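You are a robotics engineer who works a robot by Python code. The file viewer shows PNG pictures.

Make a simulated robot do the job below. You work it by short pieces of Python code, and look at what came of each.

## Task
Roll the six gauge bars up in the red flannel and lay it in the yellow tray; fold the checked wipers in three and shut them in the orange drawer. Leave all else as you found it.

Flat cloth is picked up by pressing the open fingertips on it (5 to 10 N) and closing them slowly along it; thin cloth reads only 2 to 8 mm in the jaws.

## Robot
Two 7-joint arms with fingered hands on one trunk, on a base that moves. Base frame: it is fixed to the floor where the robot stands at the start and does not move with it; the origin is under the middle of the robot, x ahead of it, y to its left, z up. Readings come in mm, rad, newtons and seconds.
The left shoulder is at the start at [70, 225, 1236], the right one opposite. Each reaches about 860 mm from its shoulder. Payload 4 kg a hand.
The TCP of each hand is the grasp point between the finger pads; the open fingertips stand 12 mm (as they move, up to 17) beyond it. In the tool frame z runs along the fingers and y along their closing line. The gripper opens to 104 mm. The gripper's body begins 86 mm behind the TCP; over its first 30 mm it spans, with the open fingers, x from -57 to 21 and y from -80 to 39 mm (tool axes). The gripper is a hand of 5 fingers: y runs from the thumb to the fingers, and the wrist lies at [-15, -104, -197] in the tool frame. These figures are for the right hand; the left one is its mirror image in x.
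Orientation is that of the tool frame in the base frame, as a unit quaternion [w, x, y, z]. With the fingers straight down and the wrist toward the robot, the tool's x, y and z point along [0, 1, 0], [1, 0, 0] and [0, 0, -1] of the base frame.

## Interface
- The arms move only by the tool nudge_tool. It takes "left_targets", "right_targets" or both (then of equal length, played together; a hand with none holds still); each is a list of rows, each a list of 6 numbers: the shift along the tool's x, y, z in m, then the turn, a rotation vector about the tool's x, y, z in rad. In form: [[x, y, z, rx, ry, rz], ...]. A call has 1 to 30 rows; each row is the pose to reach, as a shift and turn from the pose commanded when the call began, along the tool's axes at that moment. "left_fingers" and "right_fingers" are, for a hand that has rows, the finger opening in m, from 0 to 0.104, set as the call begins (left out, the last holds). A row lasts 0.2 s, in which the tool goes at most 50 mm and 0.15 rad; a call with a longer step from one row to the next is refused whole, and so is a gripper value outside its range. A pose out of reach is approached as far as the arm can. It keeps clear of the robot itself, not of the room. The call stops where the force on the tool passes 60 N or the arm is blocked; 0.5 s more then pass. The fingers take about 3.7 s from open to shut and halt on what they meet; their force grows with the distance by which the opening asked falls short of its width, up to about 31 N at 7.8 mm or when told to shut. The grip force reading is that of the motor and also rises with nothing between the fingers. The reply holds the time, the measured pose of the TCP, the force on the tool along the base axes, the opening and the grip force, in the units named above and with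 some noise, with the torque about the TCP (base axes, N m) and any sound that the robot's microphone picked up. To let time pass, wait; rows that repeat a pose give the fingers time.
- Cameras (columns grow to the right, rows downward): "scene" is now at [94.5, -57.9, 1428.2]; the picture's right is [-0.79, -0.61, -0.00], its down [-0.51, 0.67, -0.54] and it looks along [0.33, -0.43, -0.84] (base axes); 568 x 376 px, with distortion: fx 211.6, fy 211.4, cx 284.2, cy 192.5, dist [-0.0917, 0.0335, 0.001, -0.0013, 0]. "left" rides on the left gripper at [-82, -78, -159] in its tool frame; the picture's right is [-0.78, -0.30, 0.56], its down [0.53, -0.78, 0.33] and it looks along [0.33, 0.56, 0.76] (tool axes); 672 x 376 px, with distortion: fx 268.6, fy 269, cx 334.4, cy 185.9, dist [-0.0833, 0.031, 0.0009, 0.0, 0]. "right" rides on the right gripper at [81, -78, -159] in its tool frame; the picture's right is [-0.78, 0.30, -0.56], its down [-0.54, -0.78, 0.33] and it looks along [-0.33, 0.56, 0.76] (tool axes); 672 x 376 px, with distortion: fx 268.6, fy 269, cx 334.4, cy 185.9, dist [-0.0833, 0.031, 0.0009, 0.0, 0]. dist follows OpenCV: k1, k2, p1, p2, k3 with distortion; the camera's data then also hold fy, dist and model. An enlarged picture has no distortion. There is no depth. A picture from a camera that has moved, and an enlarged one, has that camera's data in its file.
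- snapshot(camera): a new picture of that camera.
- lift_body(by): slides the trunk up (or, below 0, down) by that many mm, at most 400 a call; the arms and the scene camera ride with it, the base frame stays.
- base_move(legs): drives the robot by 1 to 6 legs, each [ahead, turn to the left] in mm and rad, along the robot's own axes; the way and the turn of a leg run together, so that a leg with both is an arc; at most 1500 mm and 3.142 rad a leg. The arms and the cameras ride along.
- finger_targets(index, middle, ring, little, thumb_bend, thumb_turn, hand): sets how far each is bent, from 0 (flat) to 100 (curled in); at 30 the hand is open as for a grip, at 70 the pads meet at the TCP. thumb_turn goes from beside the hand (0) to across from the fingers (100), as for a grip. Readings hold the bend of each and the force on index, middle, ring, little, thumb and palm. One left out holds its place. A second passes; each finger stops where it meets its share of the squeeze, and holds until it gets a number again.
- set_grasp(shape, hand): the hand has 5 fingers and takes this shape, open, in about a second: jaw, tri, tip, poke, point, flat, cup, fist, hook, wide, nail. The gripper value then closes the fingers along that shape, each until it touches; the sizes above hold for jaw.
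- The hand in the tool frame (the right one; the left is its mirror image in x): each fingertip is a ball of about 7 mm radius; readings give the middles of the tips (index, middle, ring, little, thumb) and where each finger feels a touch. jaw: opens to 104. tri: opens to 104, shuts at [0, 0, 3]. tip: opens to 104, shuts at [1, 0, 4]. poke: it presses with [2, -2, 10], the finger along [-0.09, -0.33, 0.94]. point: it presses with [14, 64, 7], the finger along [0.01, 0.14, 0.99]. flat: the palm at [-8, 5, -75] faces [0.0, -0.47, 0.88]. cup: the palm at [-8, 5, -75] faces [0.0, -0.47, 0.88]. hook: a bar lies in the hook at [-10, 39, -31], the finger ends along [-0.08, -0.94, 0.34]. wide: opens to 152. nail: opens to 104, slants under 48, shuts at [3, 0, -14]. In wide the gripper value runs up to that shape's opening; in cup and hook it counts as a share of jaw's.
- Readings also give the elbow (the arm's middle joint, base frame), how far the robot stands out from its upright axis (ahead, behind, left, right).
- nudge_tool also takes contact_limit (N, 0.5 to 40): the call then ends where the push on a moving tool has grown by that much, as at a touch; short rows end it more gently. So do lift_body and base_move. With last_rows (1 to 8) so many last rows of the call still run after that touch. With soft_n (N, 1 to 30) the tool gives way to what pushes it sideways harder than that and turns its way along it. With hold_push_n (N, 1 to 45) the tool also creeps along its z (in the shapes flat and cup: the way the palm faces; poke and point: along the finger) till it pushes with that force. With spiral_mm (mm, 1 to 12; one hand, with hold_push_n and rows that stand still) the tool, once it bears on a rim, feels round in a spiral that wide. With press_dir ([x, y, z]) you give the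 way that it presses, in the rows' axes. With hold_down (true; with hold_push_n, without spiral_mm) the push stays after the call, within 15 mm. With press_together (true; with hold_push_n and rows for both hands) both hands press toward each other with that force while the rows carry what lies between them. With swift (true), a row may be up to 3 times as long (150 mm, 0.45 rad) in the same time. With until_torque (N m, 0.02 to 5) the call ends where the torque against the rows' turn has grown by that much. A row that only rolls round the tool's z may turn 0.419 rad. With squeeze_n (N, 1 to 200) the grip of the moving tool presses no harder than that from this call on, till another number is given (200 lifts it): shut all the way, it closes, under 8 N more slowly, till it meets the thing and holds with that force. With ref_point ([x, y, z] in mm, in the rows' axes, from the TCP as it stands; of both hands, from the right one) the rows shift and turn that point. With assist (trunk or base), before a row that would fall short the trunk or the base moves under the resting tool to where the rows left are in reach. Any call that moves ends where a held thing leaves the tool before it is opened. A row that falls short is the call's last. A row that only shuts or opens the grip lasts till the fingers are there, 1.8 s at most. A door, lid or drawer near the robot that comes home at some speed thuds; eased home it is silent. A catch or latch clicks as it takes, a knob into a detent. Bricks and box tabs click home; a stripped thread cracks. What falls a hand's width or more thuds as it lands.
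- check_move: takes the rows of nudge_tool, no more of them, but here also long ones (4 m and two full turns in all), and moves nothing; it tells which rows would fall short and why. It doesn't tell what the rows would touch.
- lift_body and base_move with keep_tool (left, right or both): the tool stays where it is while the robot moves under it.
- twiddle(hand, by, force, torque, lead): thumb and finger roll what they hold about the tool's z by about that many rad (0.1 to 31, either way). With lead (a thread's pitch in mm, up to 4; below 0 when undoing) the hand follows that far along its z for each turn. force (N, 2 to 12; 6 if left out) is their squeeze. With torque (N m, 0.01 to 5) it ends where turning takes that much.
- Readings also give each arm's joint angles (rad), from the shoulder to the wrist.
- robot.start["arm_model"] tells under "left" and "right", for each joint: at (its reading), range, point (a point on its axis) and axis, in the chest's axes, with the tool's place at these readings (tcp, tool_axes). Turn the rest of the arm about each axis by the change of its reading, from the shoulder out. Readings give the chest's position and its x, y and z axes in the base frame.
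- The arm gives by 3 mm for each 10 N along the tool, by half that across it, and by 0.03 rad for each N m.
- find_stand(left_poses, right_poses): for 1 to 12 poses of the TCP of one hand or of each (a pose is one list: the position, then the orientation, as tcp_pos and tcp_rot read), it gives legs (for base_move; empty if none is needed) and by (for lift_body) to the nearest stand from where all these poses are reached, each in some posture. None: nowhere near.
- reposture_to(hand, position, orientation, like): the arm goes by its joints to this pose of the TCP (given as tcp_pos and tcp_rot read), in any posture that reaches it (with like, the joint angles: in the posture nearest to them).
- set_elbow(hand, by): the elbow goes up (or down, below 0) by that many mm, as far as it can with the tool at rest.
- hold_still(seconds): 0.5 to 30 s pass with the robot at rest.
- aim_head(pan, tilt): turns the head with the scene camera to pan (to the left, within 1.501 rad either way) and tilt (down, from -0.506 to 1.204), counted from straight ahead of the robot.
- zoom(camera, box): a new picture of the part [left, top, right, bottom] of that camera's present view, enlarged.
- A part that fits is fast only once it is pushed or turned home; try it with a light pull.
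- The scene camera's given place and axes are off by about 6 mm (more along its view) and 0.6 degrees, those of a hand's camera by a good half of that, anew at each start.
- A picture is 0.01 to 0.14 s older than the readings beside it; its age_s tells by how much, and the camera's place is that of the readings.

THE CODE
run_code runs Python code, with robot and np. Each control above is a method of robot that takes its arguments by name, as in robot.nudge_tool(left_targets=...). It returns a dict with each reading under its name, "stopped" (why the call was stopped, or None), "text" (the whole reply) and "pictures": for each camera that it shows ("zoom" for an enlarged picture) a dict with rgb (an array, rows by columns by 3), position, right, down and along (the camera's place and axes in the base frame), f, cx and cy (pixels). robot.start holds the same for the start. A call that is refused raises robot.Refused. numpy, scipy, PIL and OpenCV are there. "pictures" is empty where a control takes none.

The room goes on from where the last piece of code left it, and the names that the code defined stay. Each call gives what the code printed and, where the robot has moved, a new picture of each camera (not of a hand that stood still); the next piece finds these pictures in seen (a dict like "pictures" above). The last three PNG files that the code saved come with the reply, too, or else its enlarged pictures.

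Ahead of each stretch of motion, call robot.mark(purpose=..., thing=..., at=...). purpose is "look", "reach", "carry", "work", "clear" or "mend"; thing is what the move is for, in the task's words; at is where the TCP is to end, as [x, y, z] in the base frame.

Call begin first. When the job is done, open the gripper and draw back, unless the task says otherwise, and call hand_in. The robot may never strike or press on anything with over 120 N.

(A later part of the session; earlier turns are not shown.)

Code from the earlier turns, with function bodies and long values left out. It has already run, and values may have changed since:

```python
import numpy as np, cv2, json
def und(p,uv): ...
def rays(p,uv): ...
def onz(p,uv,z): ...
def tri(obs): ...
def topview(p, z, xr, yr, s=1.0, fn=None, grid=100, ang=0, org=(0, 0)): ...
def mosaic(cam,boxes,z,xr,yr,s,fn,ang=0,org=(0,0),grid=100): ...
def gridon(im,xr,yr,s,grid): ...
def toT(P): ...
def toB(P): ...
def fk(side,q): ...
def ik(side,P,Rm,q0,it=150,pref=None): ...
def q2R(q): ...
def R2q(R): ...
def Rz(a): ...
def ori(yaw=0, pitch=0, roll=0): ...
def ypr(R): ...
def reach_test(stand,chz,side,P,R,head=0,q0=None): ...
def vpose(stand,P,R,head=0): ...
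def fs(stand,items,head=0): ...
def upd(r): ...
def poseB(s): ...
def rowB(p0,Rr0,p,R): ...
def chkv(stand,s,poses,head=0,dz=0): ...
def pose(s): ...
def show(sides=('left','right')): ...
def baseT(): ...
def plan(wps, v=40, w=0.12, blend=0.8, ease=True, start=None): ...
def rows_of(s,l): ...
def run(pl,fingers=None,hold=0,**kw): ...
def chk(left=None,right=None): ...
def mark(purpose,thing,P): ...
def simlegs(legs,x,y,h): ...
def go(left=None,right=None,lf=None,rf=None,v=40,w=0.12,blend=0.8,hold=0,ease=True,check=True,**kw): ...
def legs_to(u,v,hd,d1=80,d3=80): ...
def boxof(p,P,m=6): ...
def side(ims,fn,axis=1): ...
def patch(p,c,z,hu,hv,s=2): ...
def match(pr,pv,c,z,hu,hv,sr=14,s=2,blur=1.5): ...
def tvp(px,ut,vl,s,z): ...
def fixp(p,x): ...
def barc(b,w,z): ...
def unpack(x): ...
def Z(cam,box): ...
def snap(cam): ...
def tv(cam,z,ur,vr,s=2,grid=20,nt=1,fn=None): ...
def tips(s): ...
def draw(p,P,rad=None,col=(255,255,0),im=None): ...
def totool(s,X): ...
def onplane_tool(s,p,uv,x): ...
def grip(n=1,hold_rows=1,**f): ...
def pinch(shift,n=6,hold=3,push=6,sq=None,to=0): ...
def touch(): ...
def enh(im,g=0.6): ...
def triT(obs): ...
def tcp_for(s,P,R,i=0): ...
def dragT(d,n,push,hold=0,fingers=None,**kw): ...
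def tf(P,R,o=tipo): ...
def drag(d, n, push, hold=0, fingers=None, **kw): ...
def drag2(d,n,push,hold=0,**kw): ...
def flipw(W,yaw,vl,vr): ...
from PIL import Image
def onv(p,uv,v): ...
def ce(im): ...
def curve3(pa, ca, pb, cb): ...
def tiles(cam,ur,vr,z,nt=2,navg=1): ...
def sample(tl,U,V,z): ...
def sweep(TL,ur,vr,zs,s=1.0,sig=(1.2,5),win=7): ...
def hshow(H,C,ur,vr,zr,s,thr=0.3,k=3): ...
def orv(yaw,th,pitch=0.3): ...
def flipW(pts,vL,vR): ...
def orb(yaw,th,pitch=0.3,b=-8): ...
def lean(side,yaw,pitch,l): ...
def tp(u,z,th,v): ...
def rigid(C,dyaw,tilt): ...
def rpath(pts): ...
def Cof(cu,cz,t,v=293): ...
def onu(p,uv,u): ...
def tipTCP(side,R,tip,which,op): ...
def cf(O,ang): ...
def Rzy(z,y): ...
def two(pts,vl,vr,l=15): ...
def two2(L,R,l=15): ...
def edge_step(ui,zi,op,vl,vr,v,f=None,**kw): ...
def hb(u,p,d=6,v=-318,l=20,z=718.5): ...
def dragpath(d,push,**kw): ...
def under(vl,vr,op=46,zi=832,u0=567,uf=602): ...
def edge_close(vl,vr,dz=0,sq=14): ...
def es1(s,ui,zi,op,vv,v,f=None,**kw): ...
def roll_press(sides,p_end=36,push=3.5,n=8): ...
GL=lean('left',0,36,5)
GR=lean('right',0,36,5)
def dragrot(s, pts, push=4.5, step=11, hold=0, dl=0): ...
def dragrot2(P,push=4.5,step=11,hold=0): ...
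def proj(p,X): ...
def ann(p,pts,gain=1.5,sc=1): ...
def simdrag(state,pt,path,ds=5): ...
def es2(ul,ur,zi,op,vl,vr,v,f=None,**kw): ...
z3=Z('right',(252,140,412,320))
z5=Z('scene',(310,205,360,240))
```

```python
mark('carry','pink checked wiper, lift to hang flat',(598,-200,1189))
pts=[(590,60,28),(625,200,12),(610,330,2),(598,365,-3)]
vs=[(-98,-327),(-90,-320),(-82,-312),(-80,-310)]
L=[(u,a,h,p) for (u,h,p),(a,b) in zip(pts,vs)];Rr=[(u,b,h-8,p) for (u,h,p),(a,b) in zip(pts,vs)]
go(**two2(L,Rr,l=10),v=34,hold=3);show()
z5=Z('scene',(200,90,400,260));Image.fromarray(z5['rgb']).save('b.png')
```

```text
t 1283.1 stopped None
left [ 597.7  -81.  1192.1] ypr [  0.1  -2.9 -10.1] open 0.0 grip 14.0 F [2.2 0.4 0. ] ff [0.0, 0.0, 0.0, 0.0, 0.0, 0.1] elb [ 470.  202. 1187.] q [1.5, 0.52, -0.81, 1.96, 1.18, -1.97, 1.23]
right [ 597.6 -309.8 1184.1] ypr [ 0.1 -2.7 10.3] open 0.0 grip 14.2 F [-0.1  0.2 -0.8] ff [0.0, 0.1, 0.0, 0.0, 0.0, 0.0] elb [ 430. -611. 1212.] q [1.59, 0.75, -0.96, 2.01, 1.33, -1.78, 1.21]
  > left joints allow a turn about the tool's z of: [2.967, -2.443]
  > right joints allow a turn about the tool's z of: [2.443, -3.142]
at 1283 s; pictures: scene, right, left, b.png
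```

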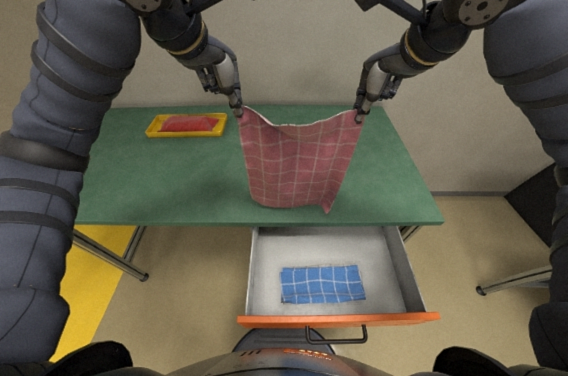

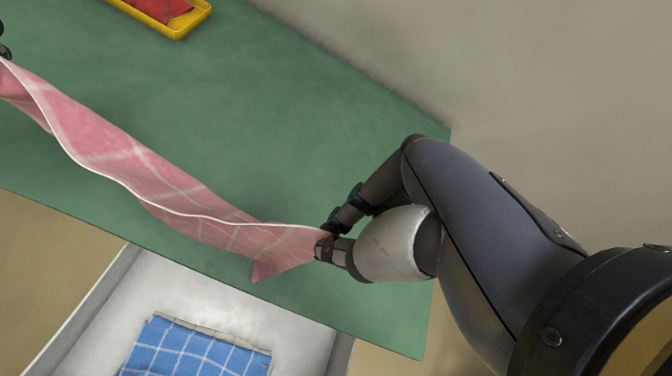

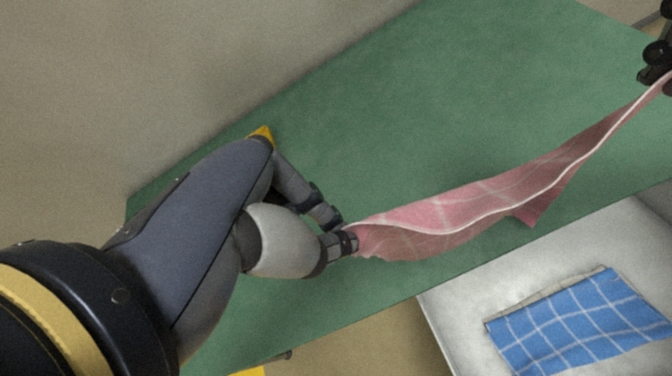

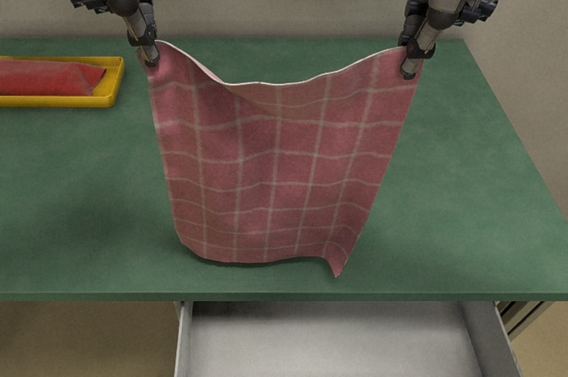

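```python
z5=Z('scene',(240,170,350,225));Image.fromarray(np.clip(z5['rgb']*1.3,0,255).astype('uint8')).save('a.png')
z3=Z('right',(200,195,340,300));Image.fromarray(np.clip(z3['rgb']*1.2,0,255).astype('uint8')).save('b.png')
z4=Z('left',(470,150,590,250));Image.fromarray(np.clip(z4['rgb']*1.2,0,255).astype('uint8')).save('c.png')
print(triT([(snap('scene'),(327,213)),(snap('right'),(253,282)),(snap('left'),(532,228))]))
```

```text
(array([ 584.5, -302.6,  852.9]), array([0.2, 0.4, 0.4]))
at 1285 s; pictures: a.png, b.png, c.png
```

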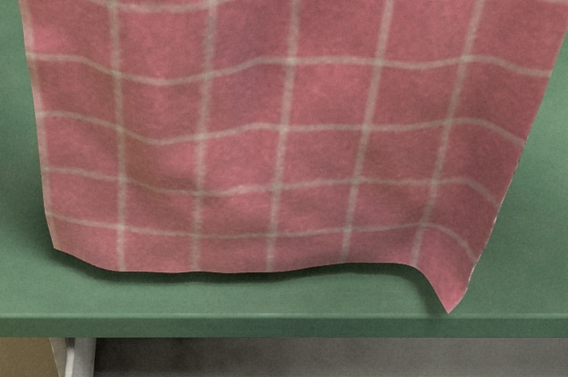

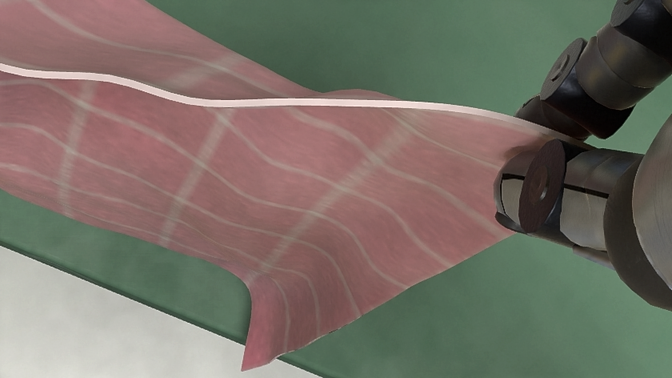

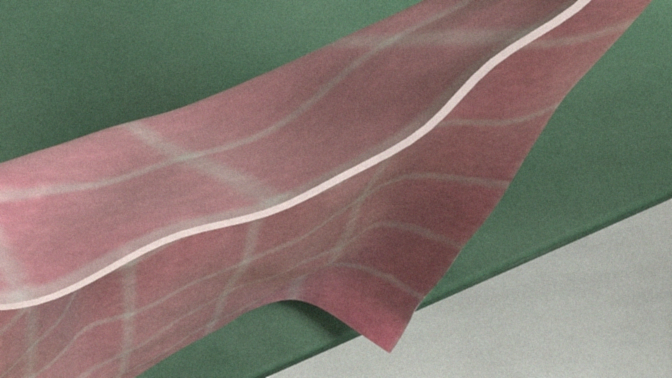

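```python
mark('work','pink checked wiper, lay flat',(846,-196,930))
pts=[(606,340,-4),(645,303,-4),(745,216,-2),(846,110,0)]
L=[(u,-78.5,h,p) for u,h,p in pts];Rr=[(u,-313,h-8,p) for u,h,p in pts]
go(**two2(L,Rr,l=10),v=26,hold=2);show()
tv('scene',824,(540,920),(-400,0),s=2.4,grid=20,nt=2,fn='a.png')
```

```text
t 1288.8 stopped None
left [845.1 -76.4 936.4] ypr [ 0.  -0.2 -9.5] open 0.0 grip 13.7 F [ 3.   0.6 -0.4] ff [0.0, 0.0, 0.0, 0.0, 0.0, 0.0] elb [ 480.  136. 1100.] q [1.24, 0.31, -1.12, 1.04, 0.85, -1.09, 0.73]
right [ 844.9 -313.5  927.9] ypr [ 0.2 -0.4  9.7] open 0.0 grip 14.0 F [-0.9 -0.7 -1. ] ff [0.0, 0.0, 0.0, 0.0, 0.0, 0.0] elb [ 472. -515. 1105.] q [1.25, 0.42, -1.18, 1.06, 0.94, -1.03, 0.69]
  > left joints allow a turn about the tool's z of: [1.047, -1.047]
  > right joints allow a turn about the tool's z of: [1.222, -1.047]
at 1289 s; pictures: scene, right, left, a.png
```

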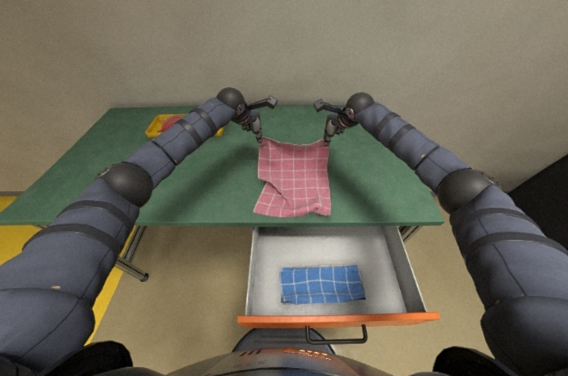

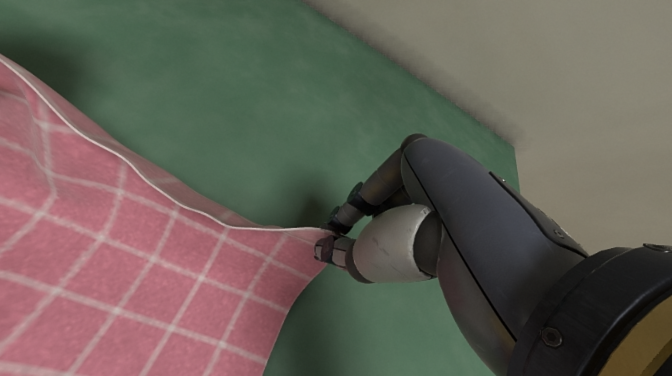

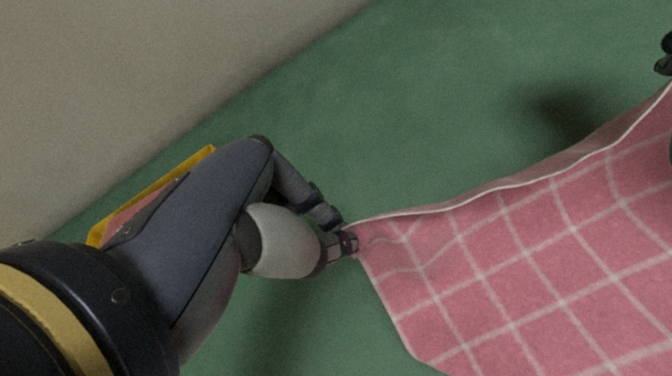

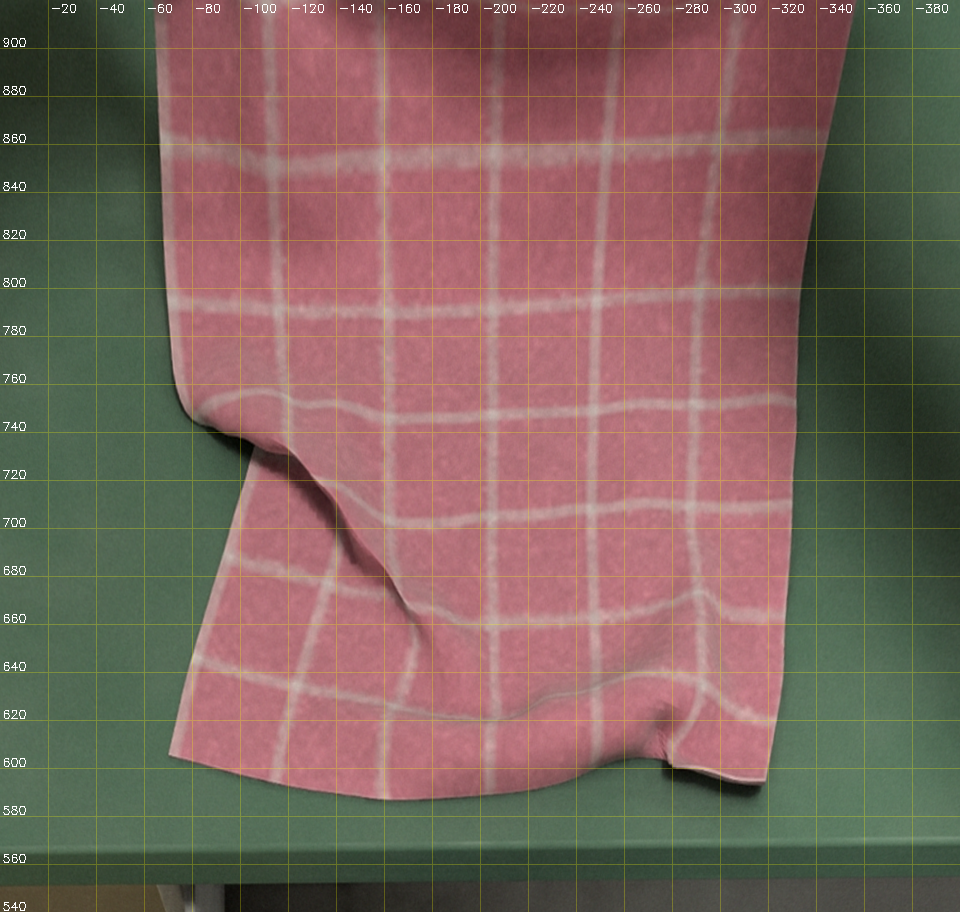

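```python
pts=[(892,110,6)]
L=[(u,-77.5,h,p) for u,h,p in pts];Rr=[(u,-313,h-8,p) for u,h,p in pts]
go(**two2(L,Rr,l=10),v=14,hold=2);show()
tv('scene',824,(540,920),(-400,0),s=2.4,grid=20,nt=2,fn='a.png')
```

```text
t 1290.5 stopped None
left [892.1 -77.9 937.6] ypr [  0.3   5.9 -10.2] open 0.0 grip 14.0 F [ 1.9  0.2 -0.2] ff [0.0, 0.0, 0.0, 0.1, 0.1, 0.0] elb [ 488.  106. 1105.] q [1.26, 0.22, -1.1, 0.82, 0.81, -0.91, 0.65]
right [ 892.1 -313.4  930.2] ypr [-0.1  6.1 10.2] open 0.0 grip 13.8 F [-0.6  0.1  0.3] ff [0.1, 0.0, 0.0, 0.1, 0.0, 0.0] elb [ 482. -486. 1106.] q [1.26, 0.32, -1.15, 0.86, 0.9, -0.87, 0.6]
  > left joints allow a turn about the tool's z of: [0.698, -0.873]
  > right joints allow a turn about the tool's z of: [0.873, -0.698]
at 1292 s; pictures: scene, right, left, a.png
```

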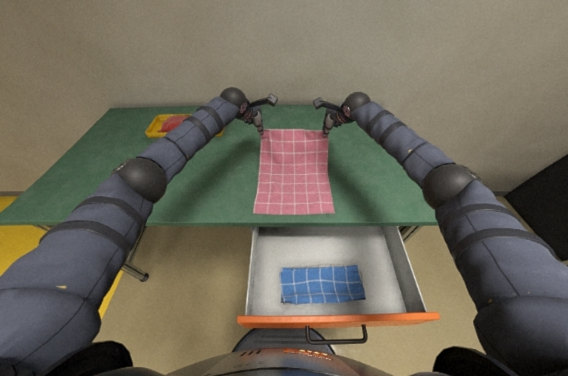

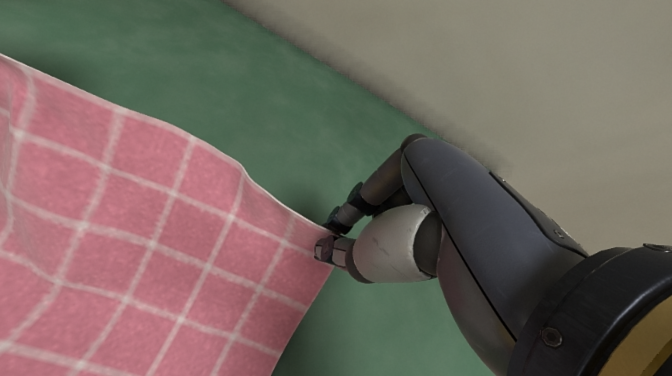

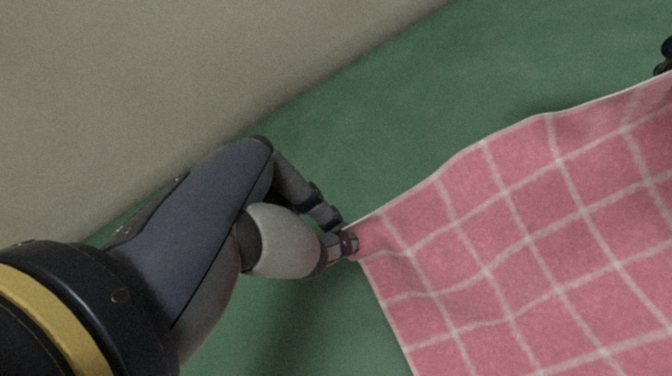

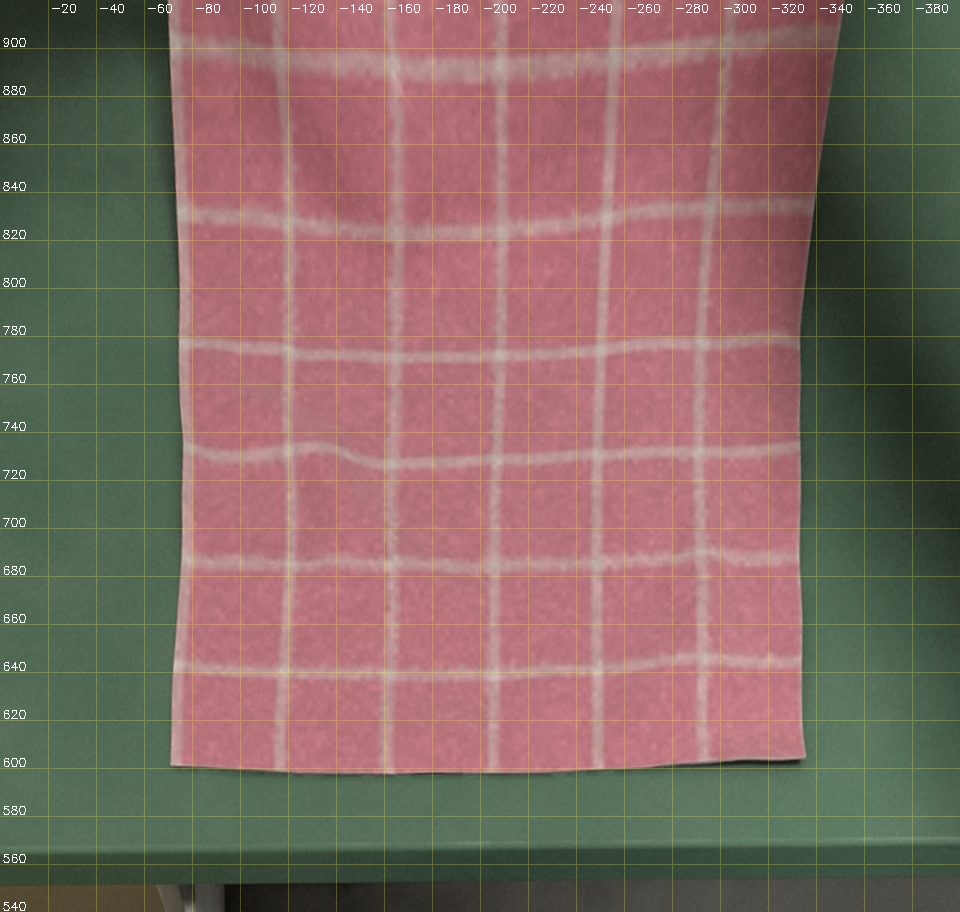

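```python
mark('work','pink checked wiper, fold far third',(754,-197,847))
L=[(848,-79,94,6),(797,-81,60,24),(749,-82,20,41)];Rr=[(848,-313,86,6),(802,-314,55,24),(759,-314,20,41)]
go(**two2(L,Rr,l=8),v=20,w=0.11,hold=2);show()
tv('scene',824,(540,920),(-400,0),s=2.4,grid=20,nt=2,fn='a.png')
```

```text
t 1294.4 stopped None
left [749.6 -81.4 846.6] ypr [-0.  41.4 -7.8] open 0.0 grip 13.6 F [2.8 2.6 0.4] ff [0.1, 0.1, 0.0, 0.0, 0.0, 0.0] elb [354. 203. 962.] q [0.63, 0.53, -1.14, 1.64, -0.59, -0.84, 1.61]
right [ 759.2 -314.1  846.3] ypr [-0.1 41.   8.2] open 0.0 grip 13.4 F [-0.6  0.6  0.5] ff [0.1, 0.0, 0.0, 0.0, 0.0, 0.0] elb [ 341. -578.  971.] q [0.6, 0.63, -1.07, 1.64, -0.57, -0.74, 1.62]
  > left joints allow a turn about the tool's z of: [5.585, -2.094]
  > right joints allow a turn about the tool's z of: [2.967, -5.585]
at 1295 s; pictures: scene, right, left, a.png
```

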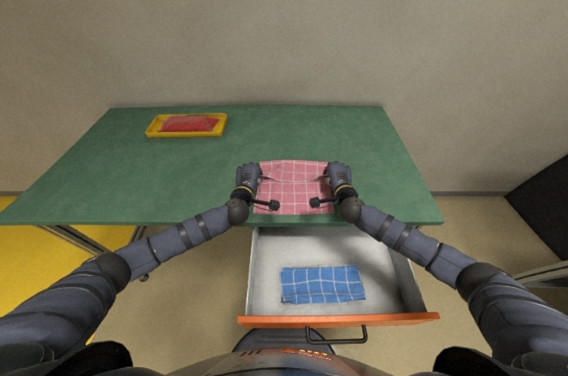

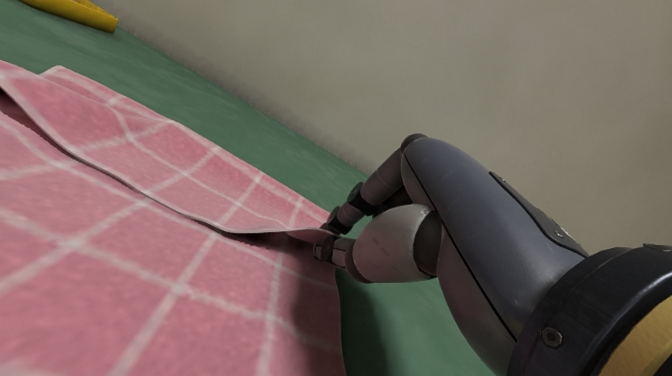

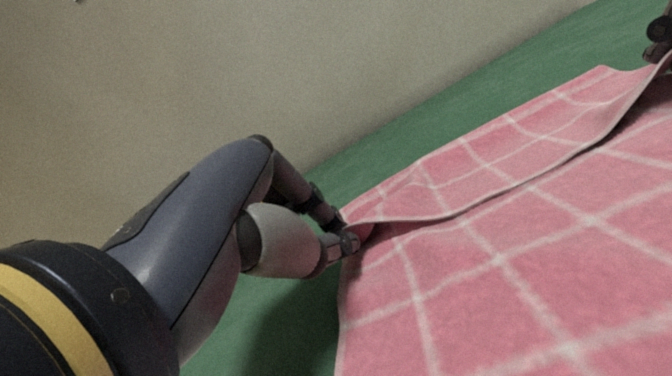

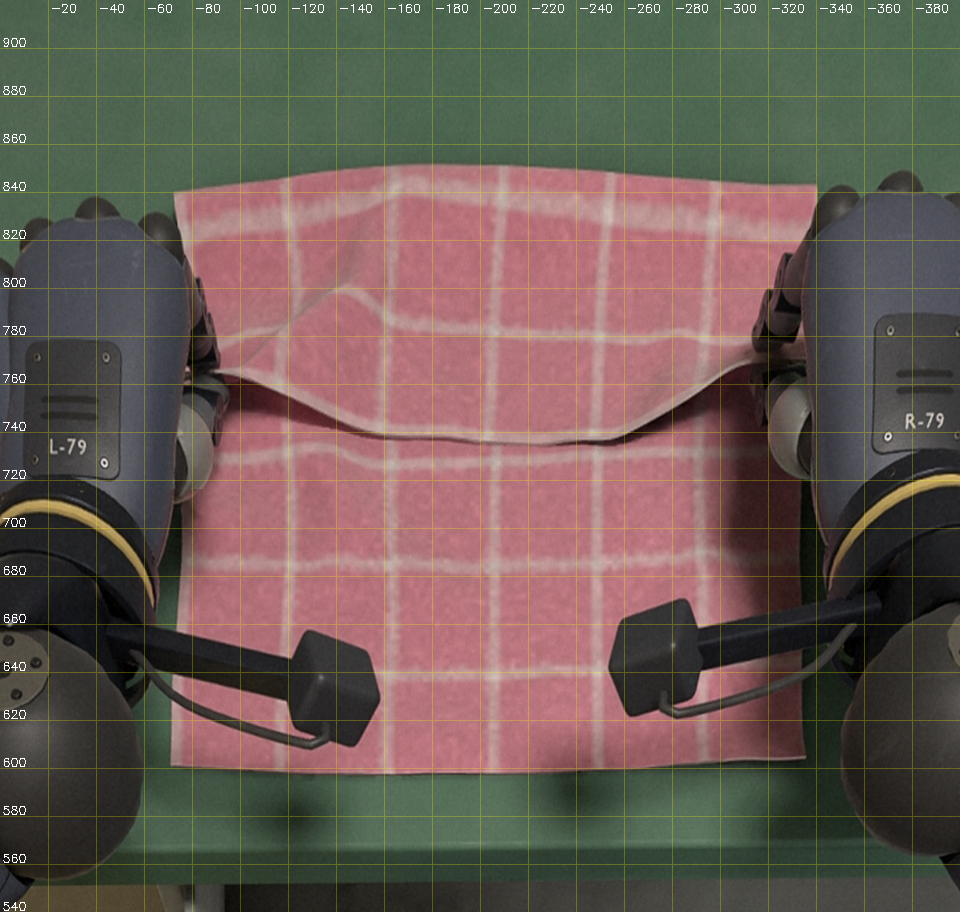

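```python
go(**two2([(738,-81,19,41)],[(748,-314,19,41)],l=8),v=5,hold=0)
mark('clear','pink checked wiper',(740,-197,855))
go(**two2([(737,-81,20,41)],[(747,-314,20,41)],l=8),lf=17,rf=17,v=3,hold=2,ease=False,squeeze_n=200)
go(**two2([(733,-57,20,41),(730,-34,24,38)],[(743,-340,20,41),(740,-368,24,38)],l=8),v=12,hold=1);show()
tv('scene',824,(540,920),(-400,0),s=2.4,grid=20,nt=2,fn='a.png')
```

```text
t 1298.5 stopped None
left [729.8 -34.1 851.1] ypr [ 0.2 38.  -8. ] open 19.9 grip 0.0 F [3.1 1.4 1.4] ff [0.1, 0.0, 0.0, 0.0, 0.1, 0.1] elb [336. 247. 983.] q [0.62, 0.69, -1.13, 1.76, -0.47, -0.83, 1.58]
right [ 739.9 -368.2  851.4] ypr [ 0.1 38.2  7.7] open 17.9 grip 0.1 F [-1.5  1.5  1.2] ff [0.1, 0.0, 0.0, 0.1, 0.1, 0.0] elb [ 319. -622.  998.] q [0.58, 0.8, -1.06, 1.74, -0.46, -0.7, 1.61]
  > left joints allow a turn about the tool's z of: [5.585, -2.793]
  > right joints allow a turn about the tool's z of: [3.316, -5.411]
at 1299 s; pictures: scene, right, left, a.png
```

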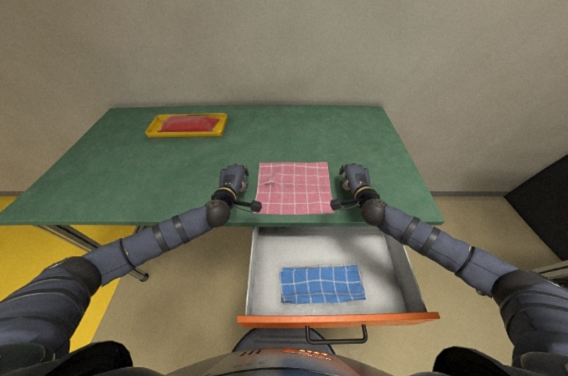

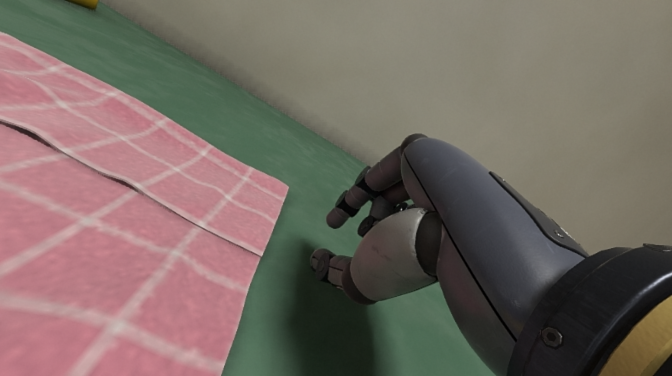

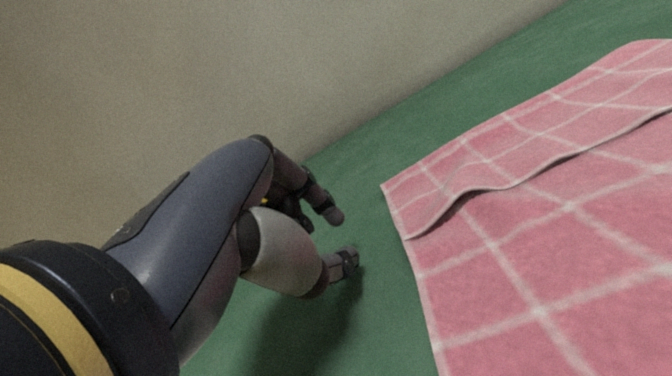

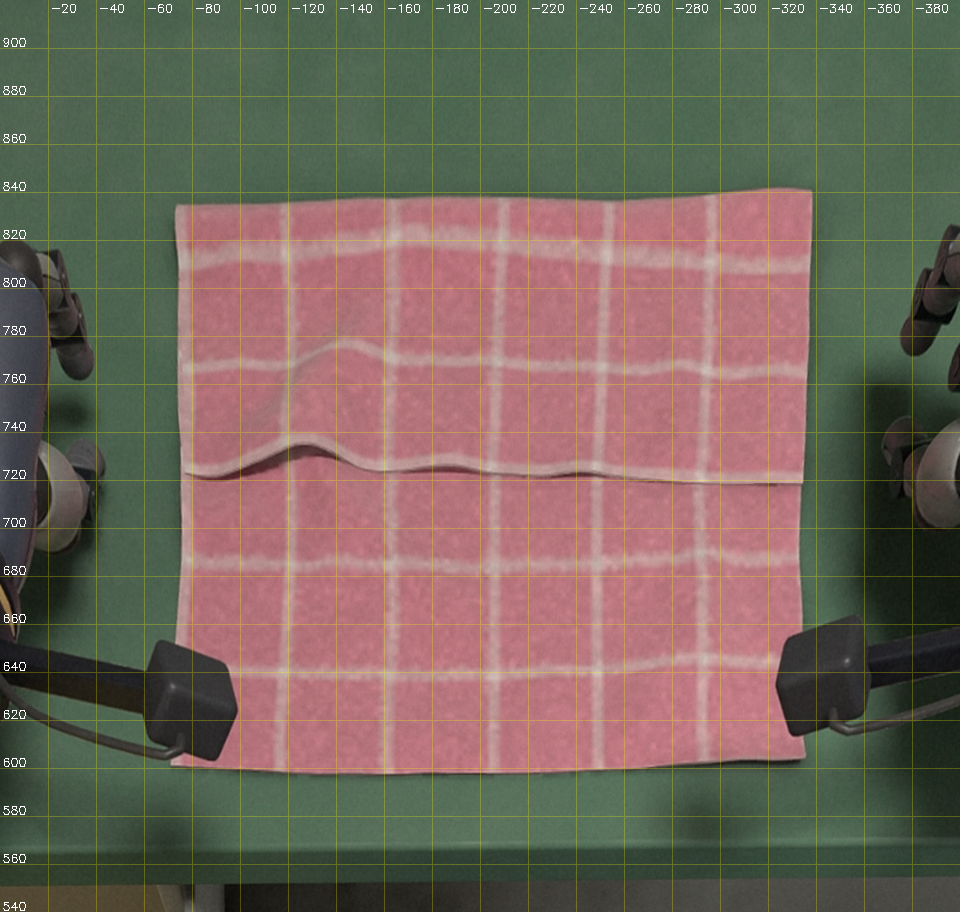

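```python
L_=lean('left',0,-5,5);R_=lean('right',0,-5,5)
vl,vr=-92,-316
PL=tipTCP('left',L_,(636,vl,830.5),'index',31);PR=tipTCP('right',R_,(639,vr,830.5),'index',31)
mark('reach','pink checked wiper, near hem',PR)
go(left=[((685,-45,866),lean('left',0,20,6)),(PL+[4,4,20],L_),(PL,L_)],right=[((692,-358,866),lean('right',0,20,6)),(PR+[4,-4,20],R_),(PR,R_)],lf=31,rf=31,v=20,w=0.12,hold=0,blend=0.5)
drag2({'left':(0,0,0),'right':(0,0,0)},3,4.5);print(tips('left')[[0,4]].round(1),tips('right')[[0,4]].round(1))
mark('work','pink checked wiper, near hem over the edge',(562,-204,834))
dragrot2({'left':[(584,vl+1,0)],'right':[(584,vr-1,0)]},push=4.5,step=8,hold=1);show()
print(tips('left')[[0,4]].round(1),tips('right')[[0,4]].round(1))
tv('right',823,(520,700),(-370,-150),s=4,grid=10,nt=1,fn='b.png')
tv('left',823,(520,700),(-250,-40),s=4,grid=10,nt=1,fn='a.png')
```

```text
[[634.6 -92.5 828.6]
 [589.7 -92.3 834.2]] [[ 637.8 -314.4  828.2]
 [ 593.1 -314.8  833.2]]
t 1304.2 stopped None
left [562.7 -91.2 835.1] ypr [-0.1 -4.7 -5.1] open 30.0 grip 0.1 F [ 2.6 -0.4  5.9] ff [0.0, 0.0, 0.0, 0.0, 0.1, 0.0] elb [ 373.  233. 1001.] q [0.77, 0.64, -1.21, 2.09, 0.43, -1.48, 1.3]
right [ 563.8 -318.3  834.1] ypr [-0.1 -4.2  5.3] open 31.6 grip 0.2 F [ 1.8 -1.1  4.8] ff [0.1, 0.1, 0.0, 0.0, 0.0, 0.0] elb [ 346. -634. 1037.] q [0.79, 0.85, -1.23, 2.15, 0.5, -1.33, 1.29]
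  > left joints allow a turn about the tool's z of: [4.014, -1.745]
  > right joints allow a turn about the tool's z of: [1.745, -4.014]
[[583.9 -91.8 829.2]
 [539.  -91.6 834.8]] [[ 585.6 -316.9  828.1]
 [ 540.1 -318.1  832.4]]
at 1304 s; pictures: scene, right, left, b.png, a.png
```

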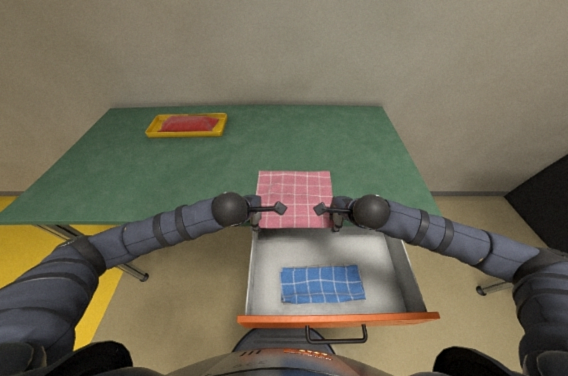

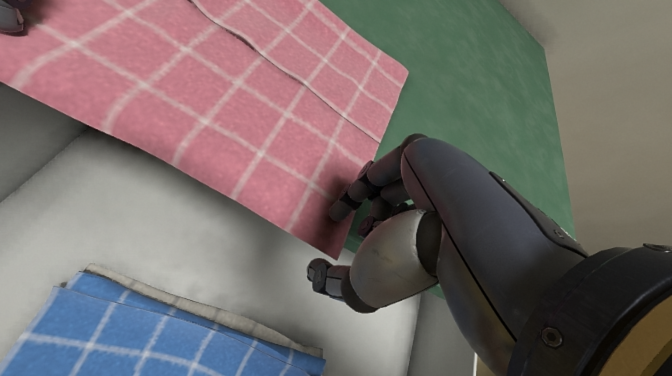

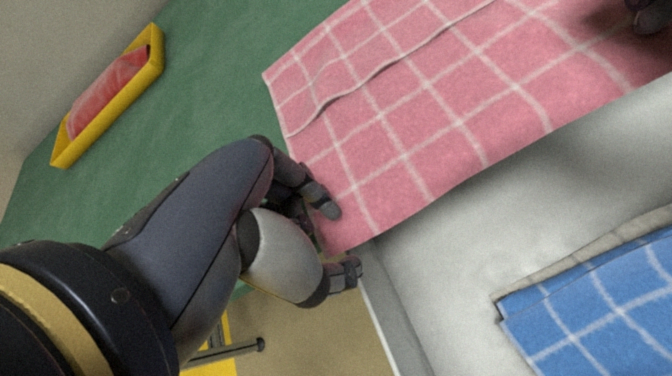

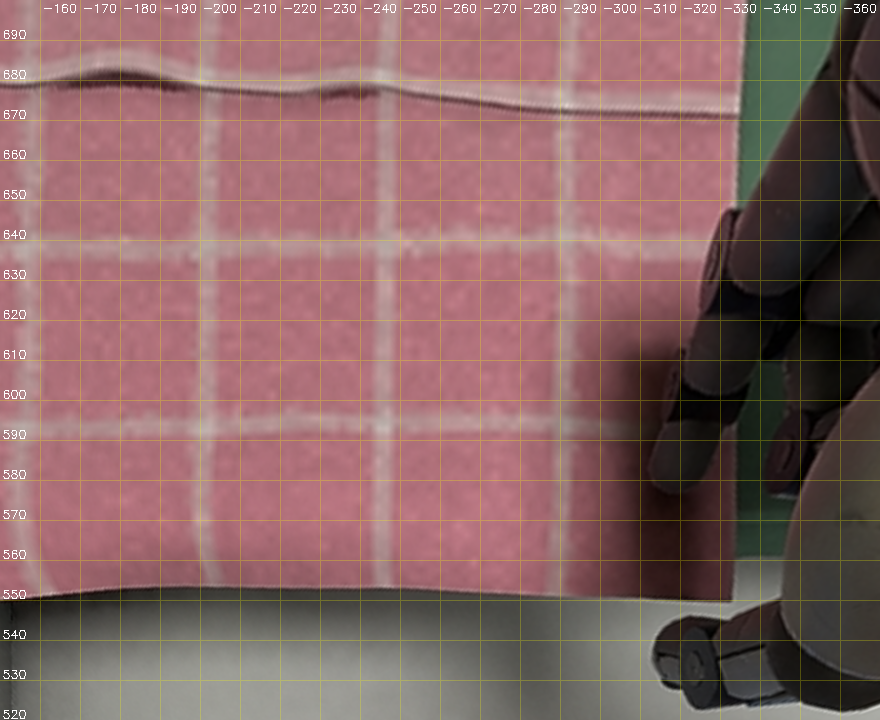

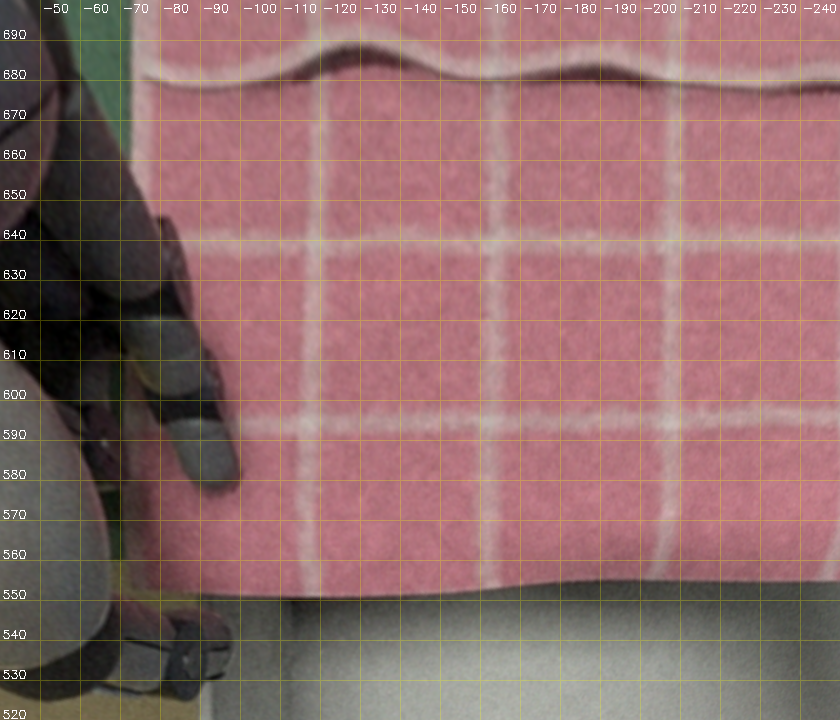

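```python
mark('reach','pink checked wiper, near hem',(565,-204,817))
roll_press(['left','right']);show()
print(tips('left')[[0,4]].round(1),tips('right')[[0,4]].round(1))
side([Z('left',(260,140,420,320))['rgb'],Z('right',(252,140,412,320))['rgb']],'a.png',0)
z5=Z('scene',(240,205,350,245));Image.fromarray(z5['rgb']).save('b.png')
```

```text
t 1306.7 stopped None
left [564.5 -90.8 817.4] ypr [-0.1 35.6 -5. ] open 32.4 grip 0.0 F [2.1 1.8 4.2] ff [0.0, 0.0, 0.1, 0.0, 0.0, 0.0] elb [300. 242. 955.] q [0.47, 0.68, -1.43, 2.09, -0.72, -1.3, 1.64]
right [ 563.9 -318.8  817.5] ypr [ 0.3 35.3  4.8] open 33.5 grip 0.1 F [-0.5 -1.1  1.7] ff [0.0, 0.0, 0.0, 0.0, 0.0, 0.0] elb [ 270. -638.  987.] q [0.4, 0.87, -1.34, 2.15, -0.73, -1.17, 1.71]
  > left joints allow a turn about the tool's z of: [2.094, -1.92]
  > right joints allow a turn about the tool's z of: [2.094, -1.92]
[[586.3 -92.  827.5]
 [546.6 -91.1 801.8]] [[ 584.4 -318.7  827.5]
 [ 546.7 -318.7  801.2]]
at 1307 s; pictures: scene, right, left, a.png, b.png
```

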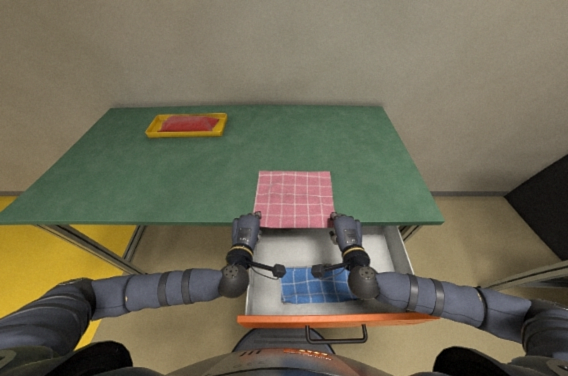

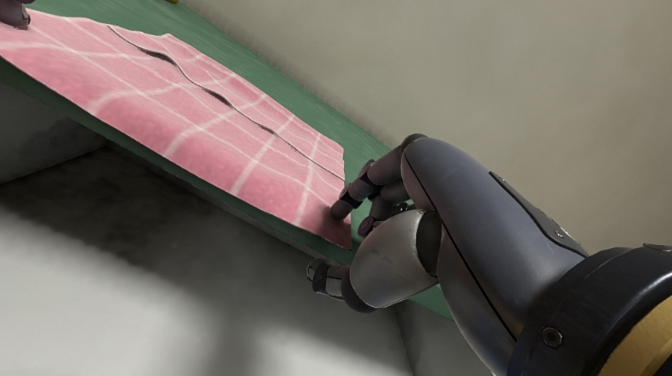

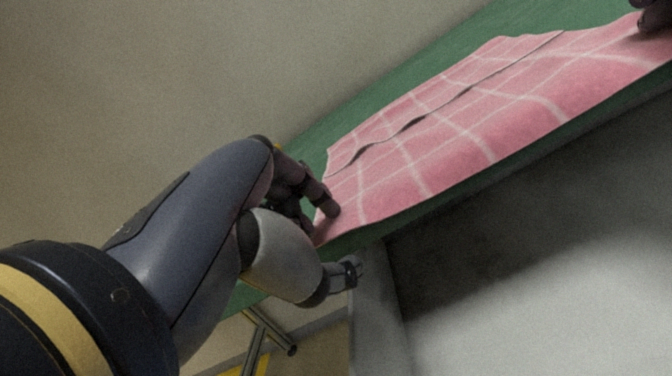

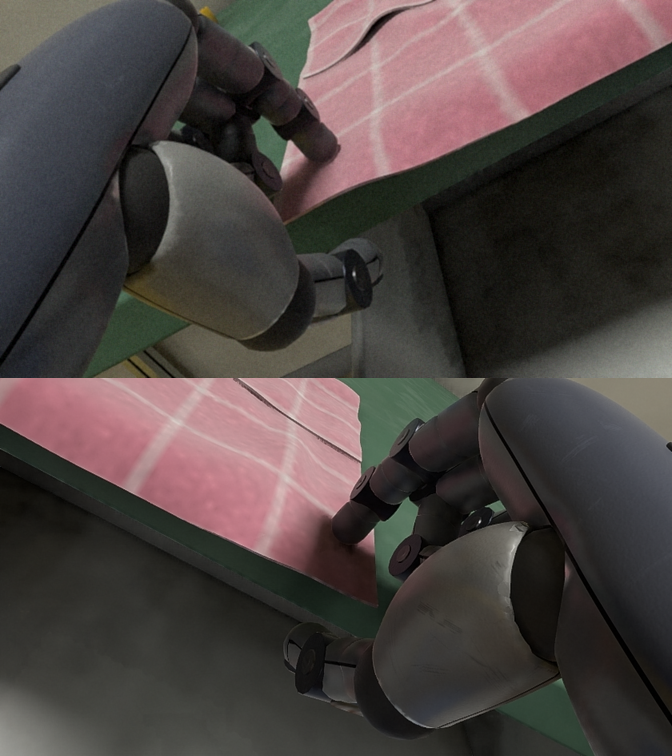

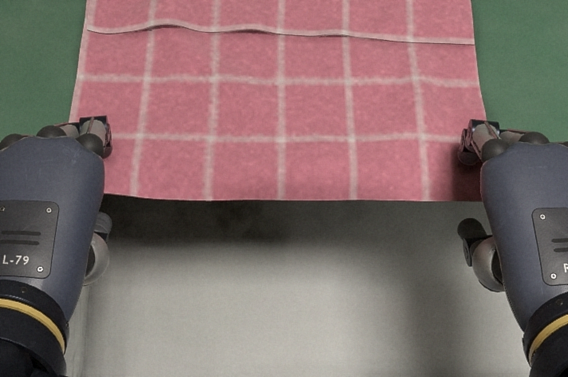

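```python
vl,vr=-91.5,-318
def wp(s,R_,v_,du=0): return [(tipTCP(s,R_,(u+du,v_,z_),'index',o),R_) for u,z_,o in [(585,827,22),(571,827,3)]]
go(left=wp('left',GL,vl,0.5),right=wp('right',GR,vr,-0.5),lf=0,rf=0,v=2.1,ease=False,hold=1,blend=0.2,squeeze_n=14);show()
es2(567,566,834,2,vl,vr,3,f=0,hold=2,squeeze_n=14);show();print(tips('left')[[0,4]].round(1),tips('right')[[0,4]].round(1))
side([Z('left',(260,140,420,320))['rgb'],Z('right',(252,140,412,320))['rgb']],'b.png',0)
tv('scene',824,(500,820),(-400,0),s=2.4,grid=20,nt=2,fn='a.png')
```

```text
t 1308.8 stopped None
left [563.1 -90.8 822.5] ypr [ 0.2 35.8 -4.8] open 0.8 grip 12.5 F [1.9 1.9 0.4] ff [0.1, 0.0, 0.0, 0.0, 0.0, 0.0] elb [299. 243. 955.] q [0.47, 0.67, -1.42, 2.11, -0.72, -1.32, 1.62]
right [ 561.6 -318.5  823.3] ypr [ 0.3 35.8  4.8] open 2.0 grip 9.7 F [ 0.4 -0.9  1. ] ff [0.1, 0.0, 0.1, 0.0, 0.0, 0.0] elb [ 269. -640.  988.] q [0.4, 0.88, -1.34, 2.17, -0.74, -1.18, 1.7]
  > left joints allow a turn about the tool's z of: [2.094, -1.92]
  > right joints allow a turn about the tool's z of: [2.094, -1.92]
t 1310.4 stopped None
left [558.4 -91.7 832. ] ypr [ 0.2 35.8 -4.8] open 2.3 grip 14.3 F [1.8 1.6 0.4] ff [0.1, 0.1, 0.0, 0.0, 0.0, 0.1] elb [298. 243. 955.] q [0.46, 0.68, -1.41, 2.14, -0.71, -1.34, 1.6]
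right [ 557.3 -318.4  832.3] ypr [-0.6 35.9  5.4] open 3.5 grip 14.3 F [-1.8 -1.6 -1.1] ff [0.0, 0.0, 0.0, 0.0, 0.1, 0.0] elb [ 267. -641.  989.] q [0.39, 0.88, -1.33, 2.2, -0.73, -1.21, 1.69]
  > left joints allow a turn about the tool's z of: [2.094, -1.745]
  > right joints allow a turn about the tool's z of: [2.094, -1.92]
[[572.9 -93.7 837.3]
 [560.  -92.8 830. ]] [[ 569.7 -318.   837.1]
 [ 558.  -317.6  829.4]]
at 1312 s; pictures: scene, right, left, b.png, a.png
```

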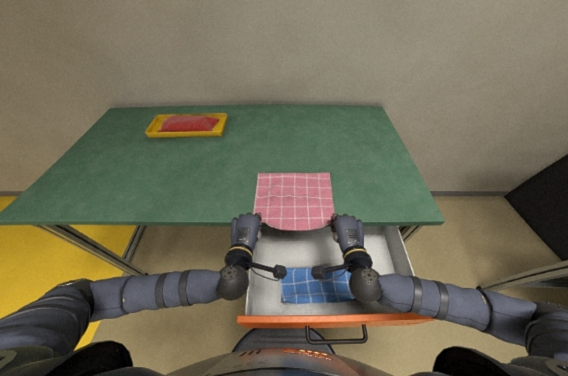

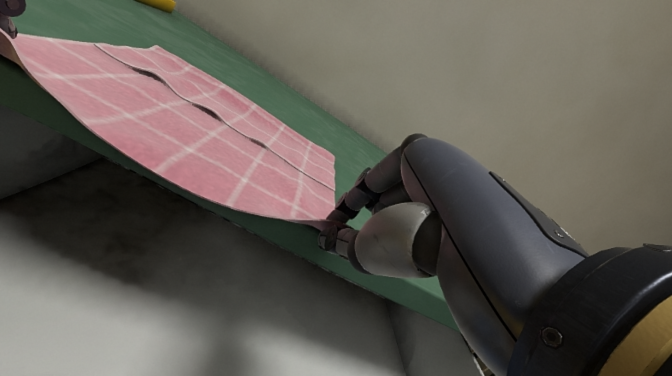

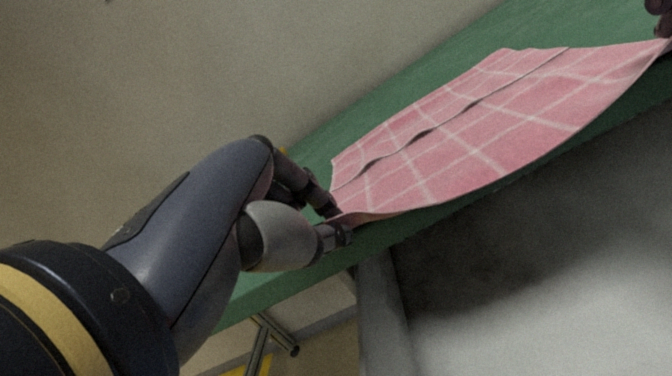

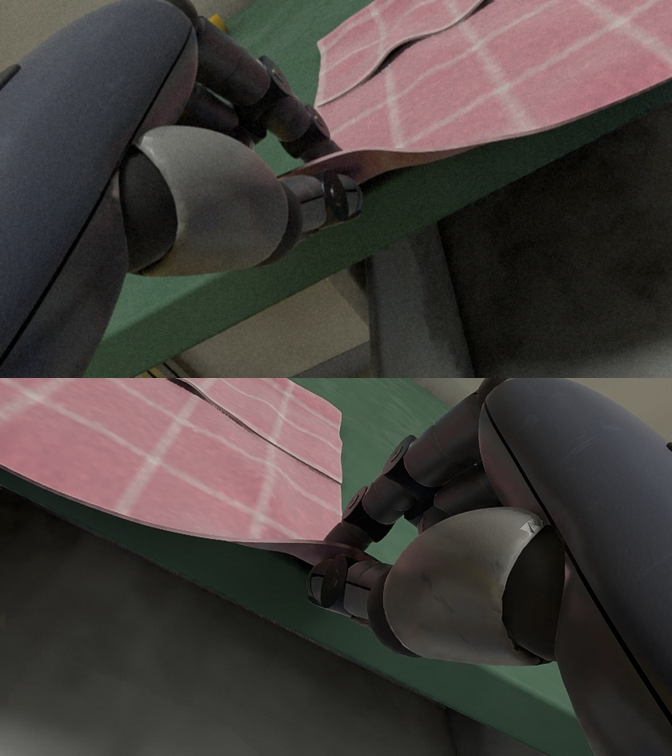

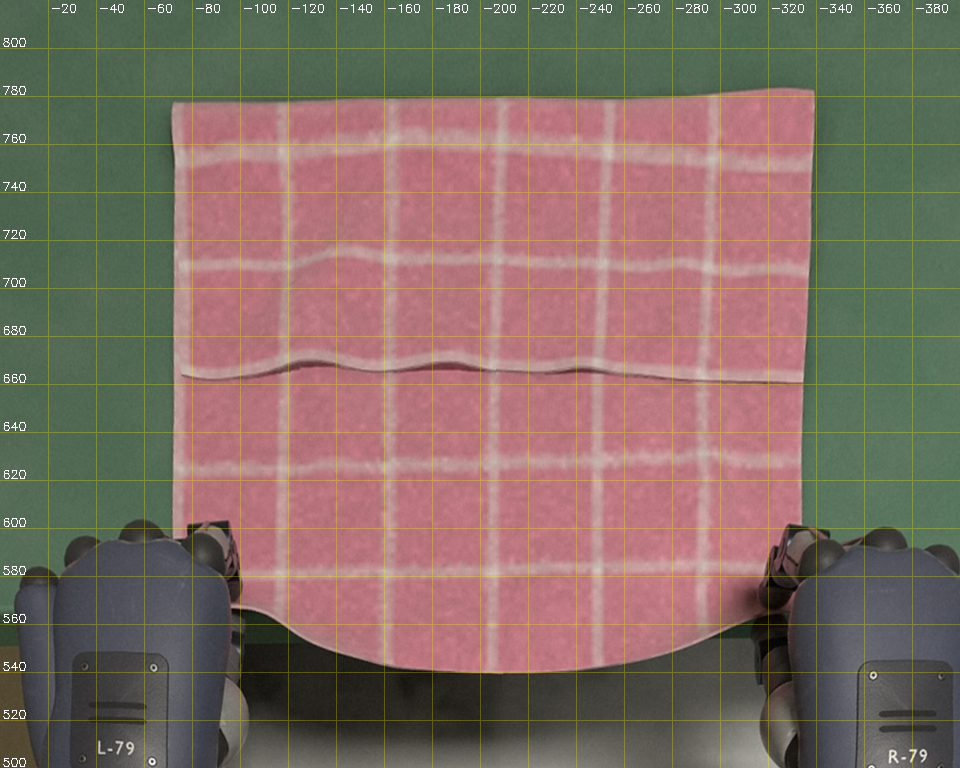

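```python
mark('work','pink checked wiper, fold near third',(746,-205,853))
arc=[(569,41,25),(605.5,81,12),(654,93,0),(700,83,-14),(732.5,52,-28),(745.5,26,-38)]
L=[(u,-90.5+0.5*i/5,h,p) for i,(u,h,p) in enumerate(arc)]
Rr=[(u+1,-319.5-1.5*i/5,h,p) for i,(u,h,p) in enumerate(arc)]
go(**two2(L,Rr,l=6),v=22,w=0.12,hold=1);show()
tv('scene',824,(560,840),(-400,0),s=2.4,grid=20,fn='a.png')
```

```text
t 1315.5 stopped None
left [745.  -91.4 854.1] ypr [ -1.  -38.   -6.5] open 2.0 grip 14.2 F [ 1.5 -0.2  0.5] ff [0.0, 0.0, 0.0, 0.0, 0.0, 0.1] elb [ 491.   48. 1097.] q [1.24, 0.04, -1.01, 0.52, 1.03, -1.51, 0.44]
right [ 746.1 -319.8  853.6] ypr [  0.4 -37.7   6.3] open 3.5 grip 14.3 F [ 0.3 -0.1 -0.4] ff [0.1, 0.0, 0.0, 0.1, 0.0, 0.1] elb [ 488. -449. 1095.] q [1.23, 0.21, -1.11, 0.64, 1.15, -1.5, 0.42]
  > left joints allow a turn about the tool's z of: [0.524, -0.349]
  > right joints allow a turn about the tool's z of: [0.524, -0.524]
at 1316 s; pictures: scene, right, left, a.png
```

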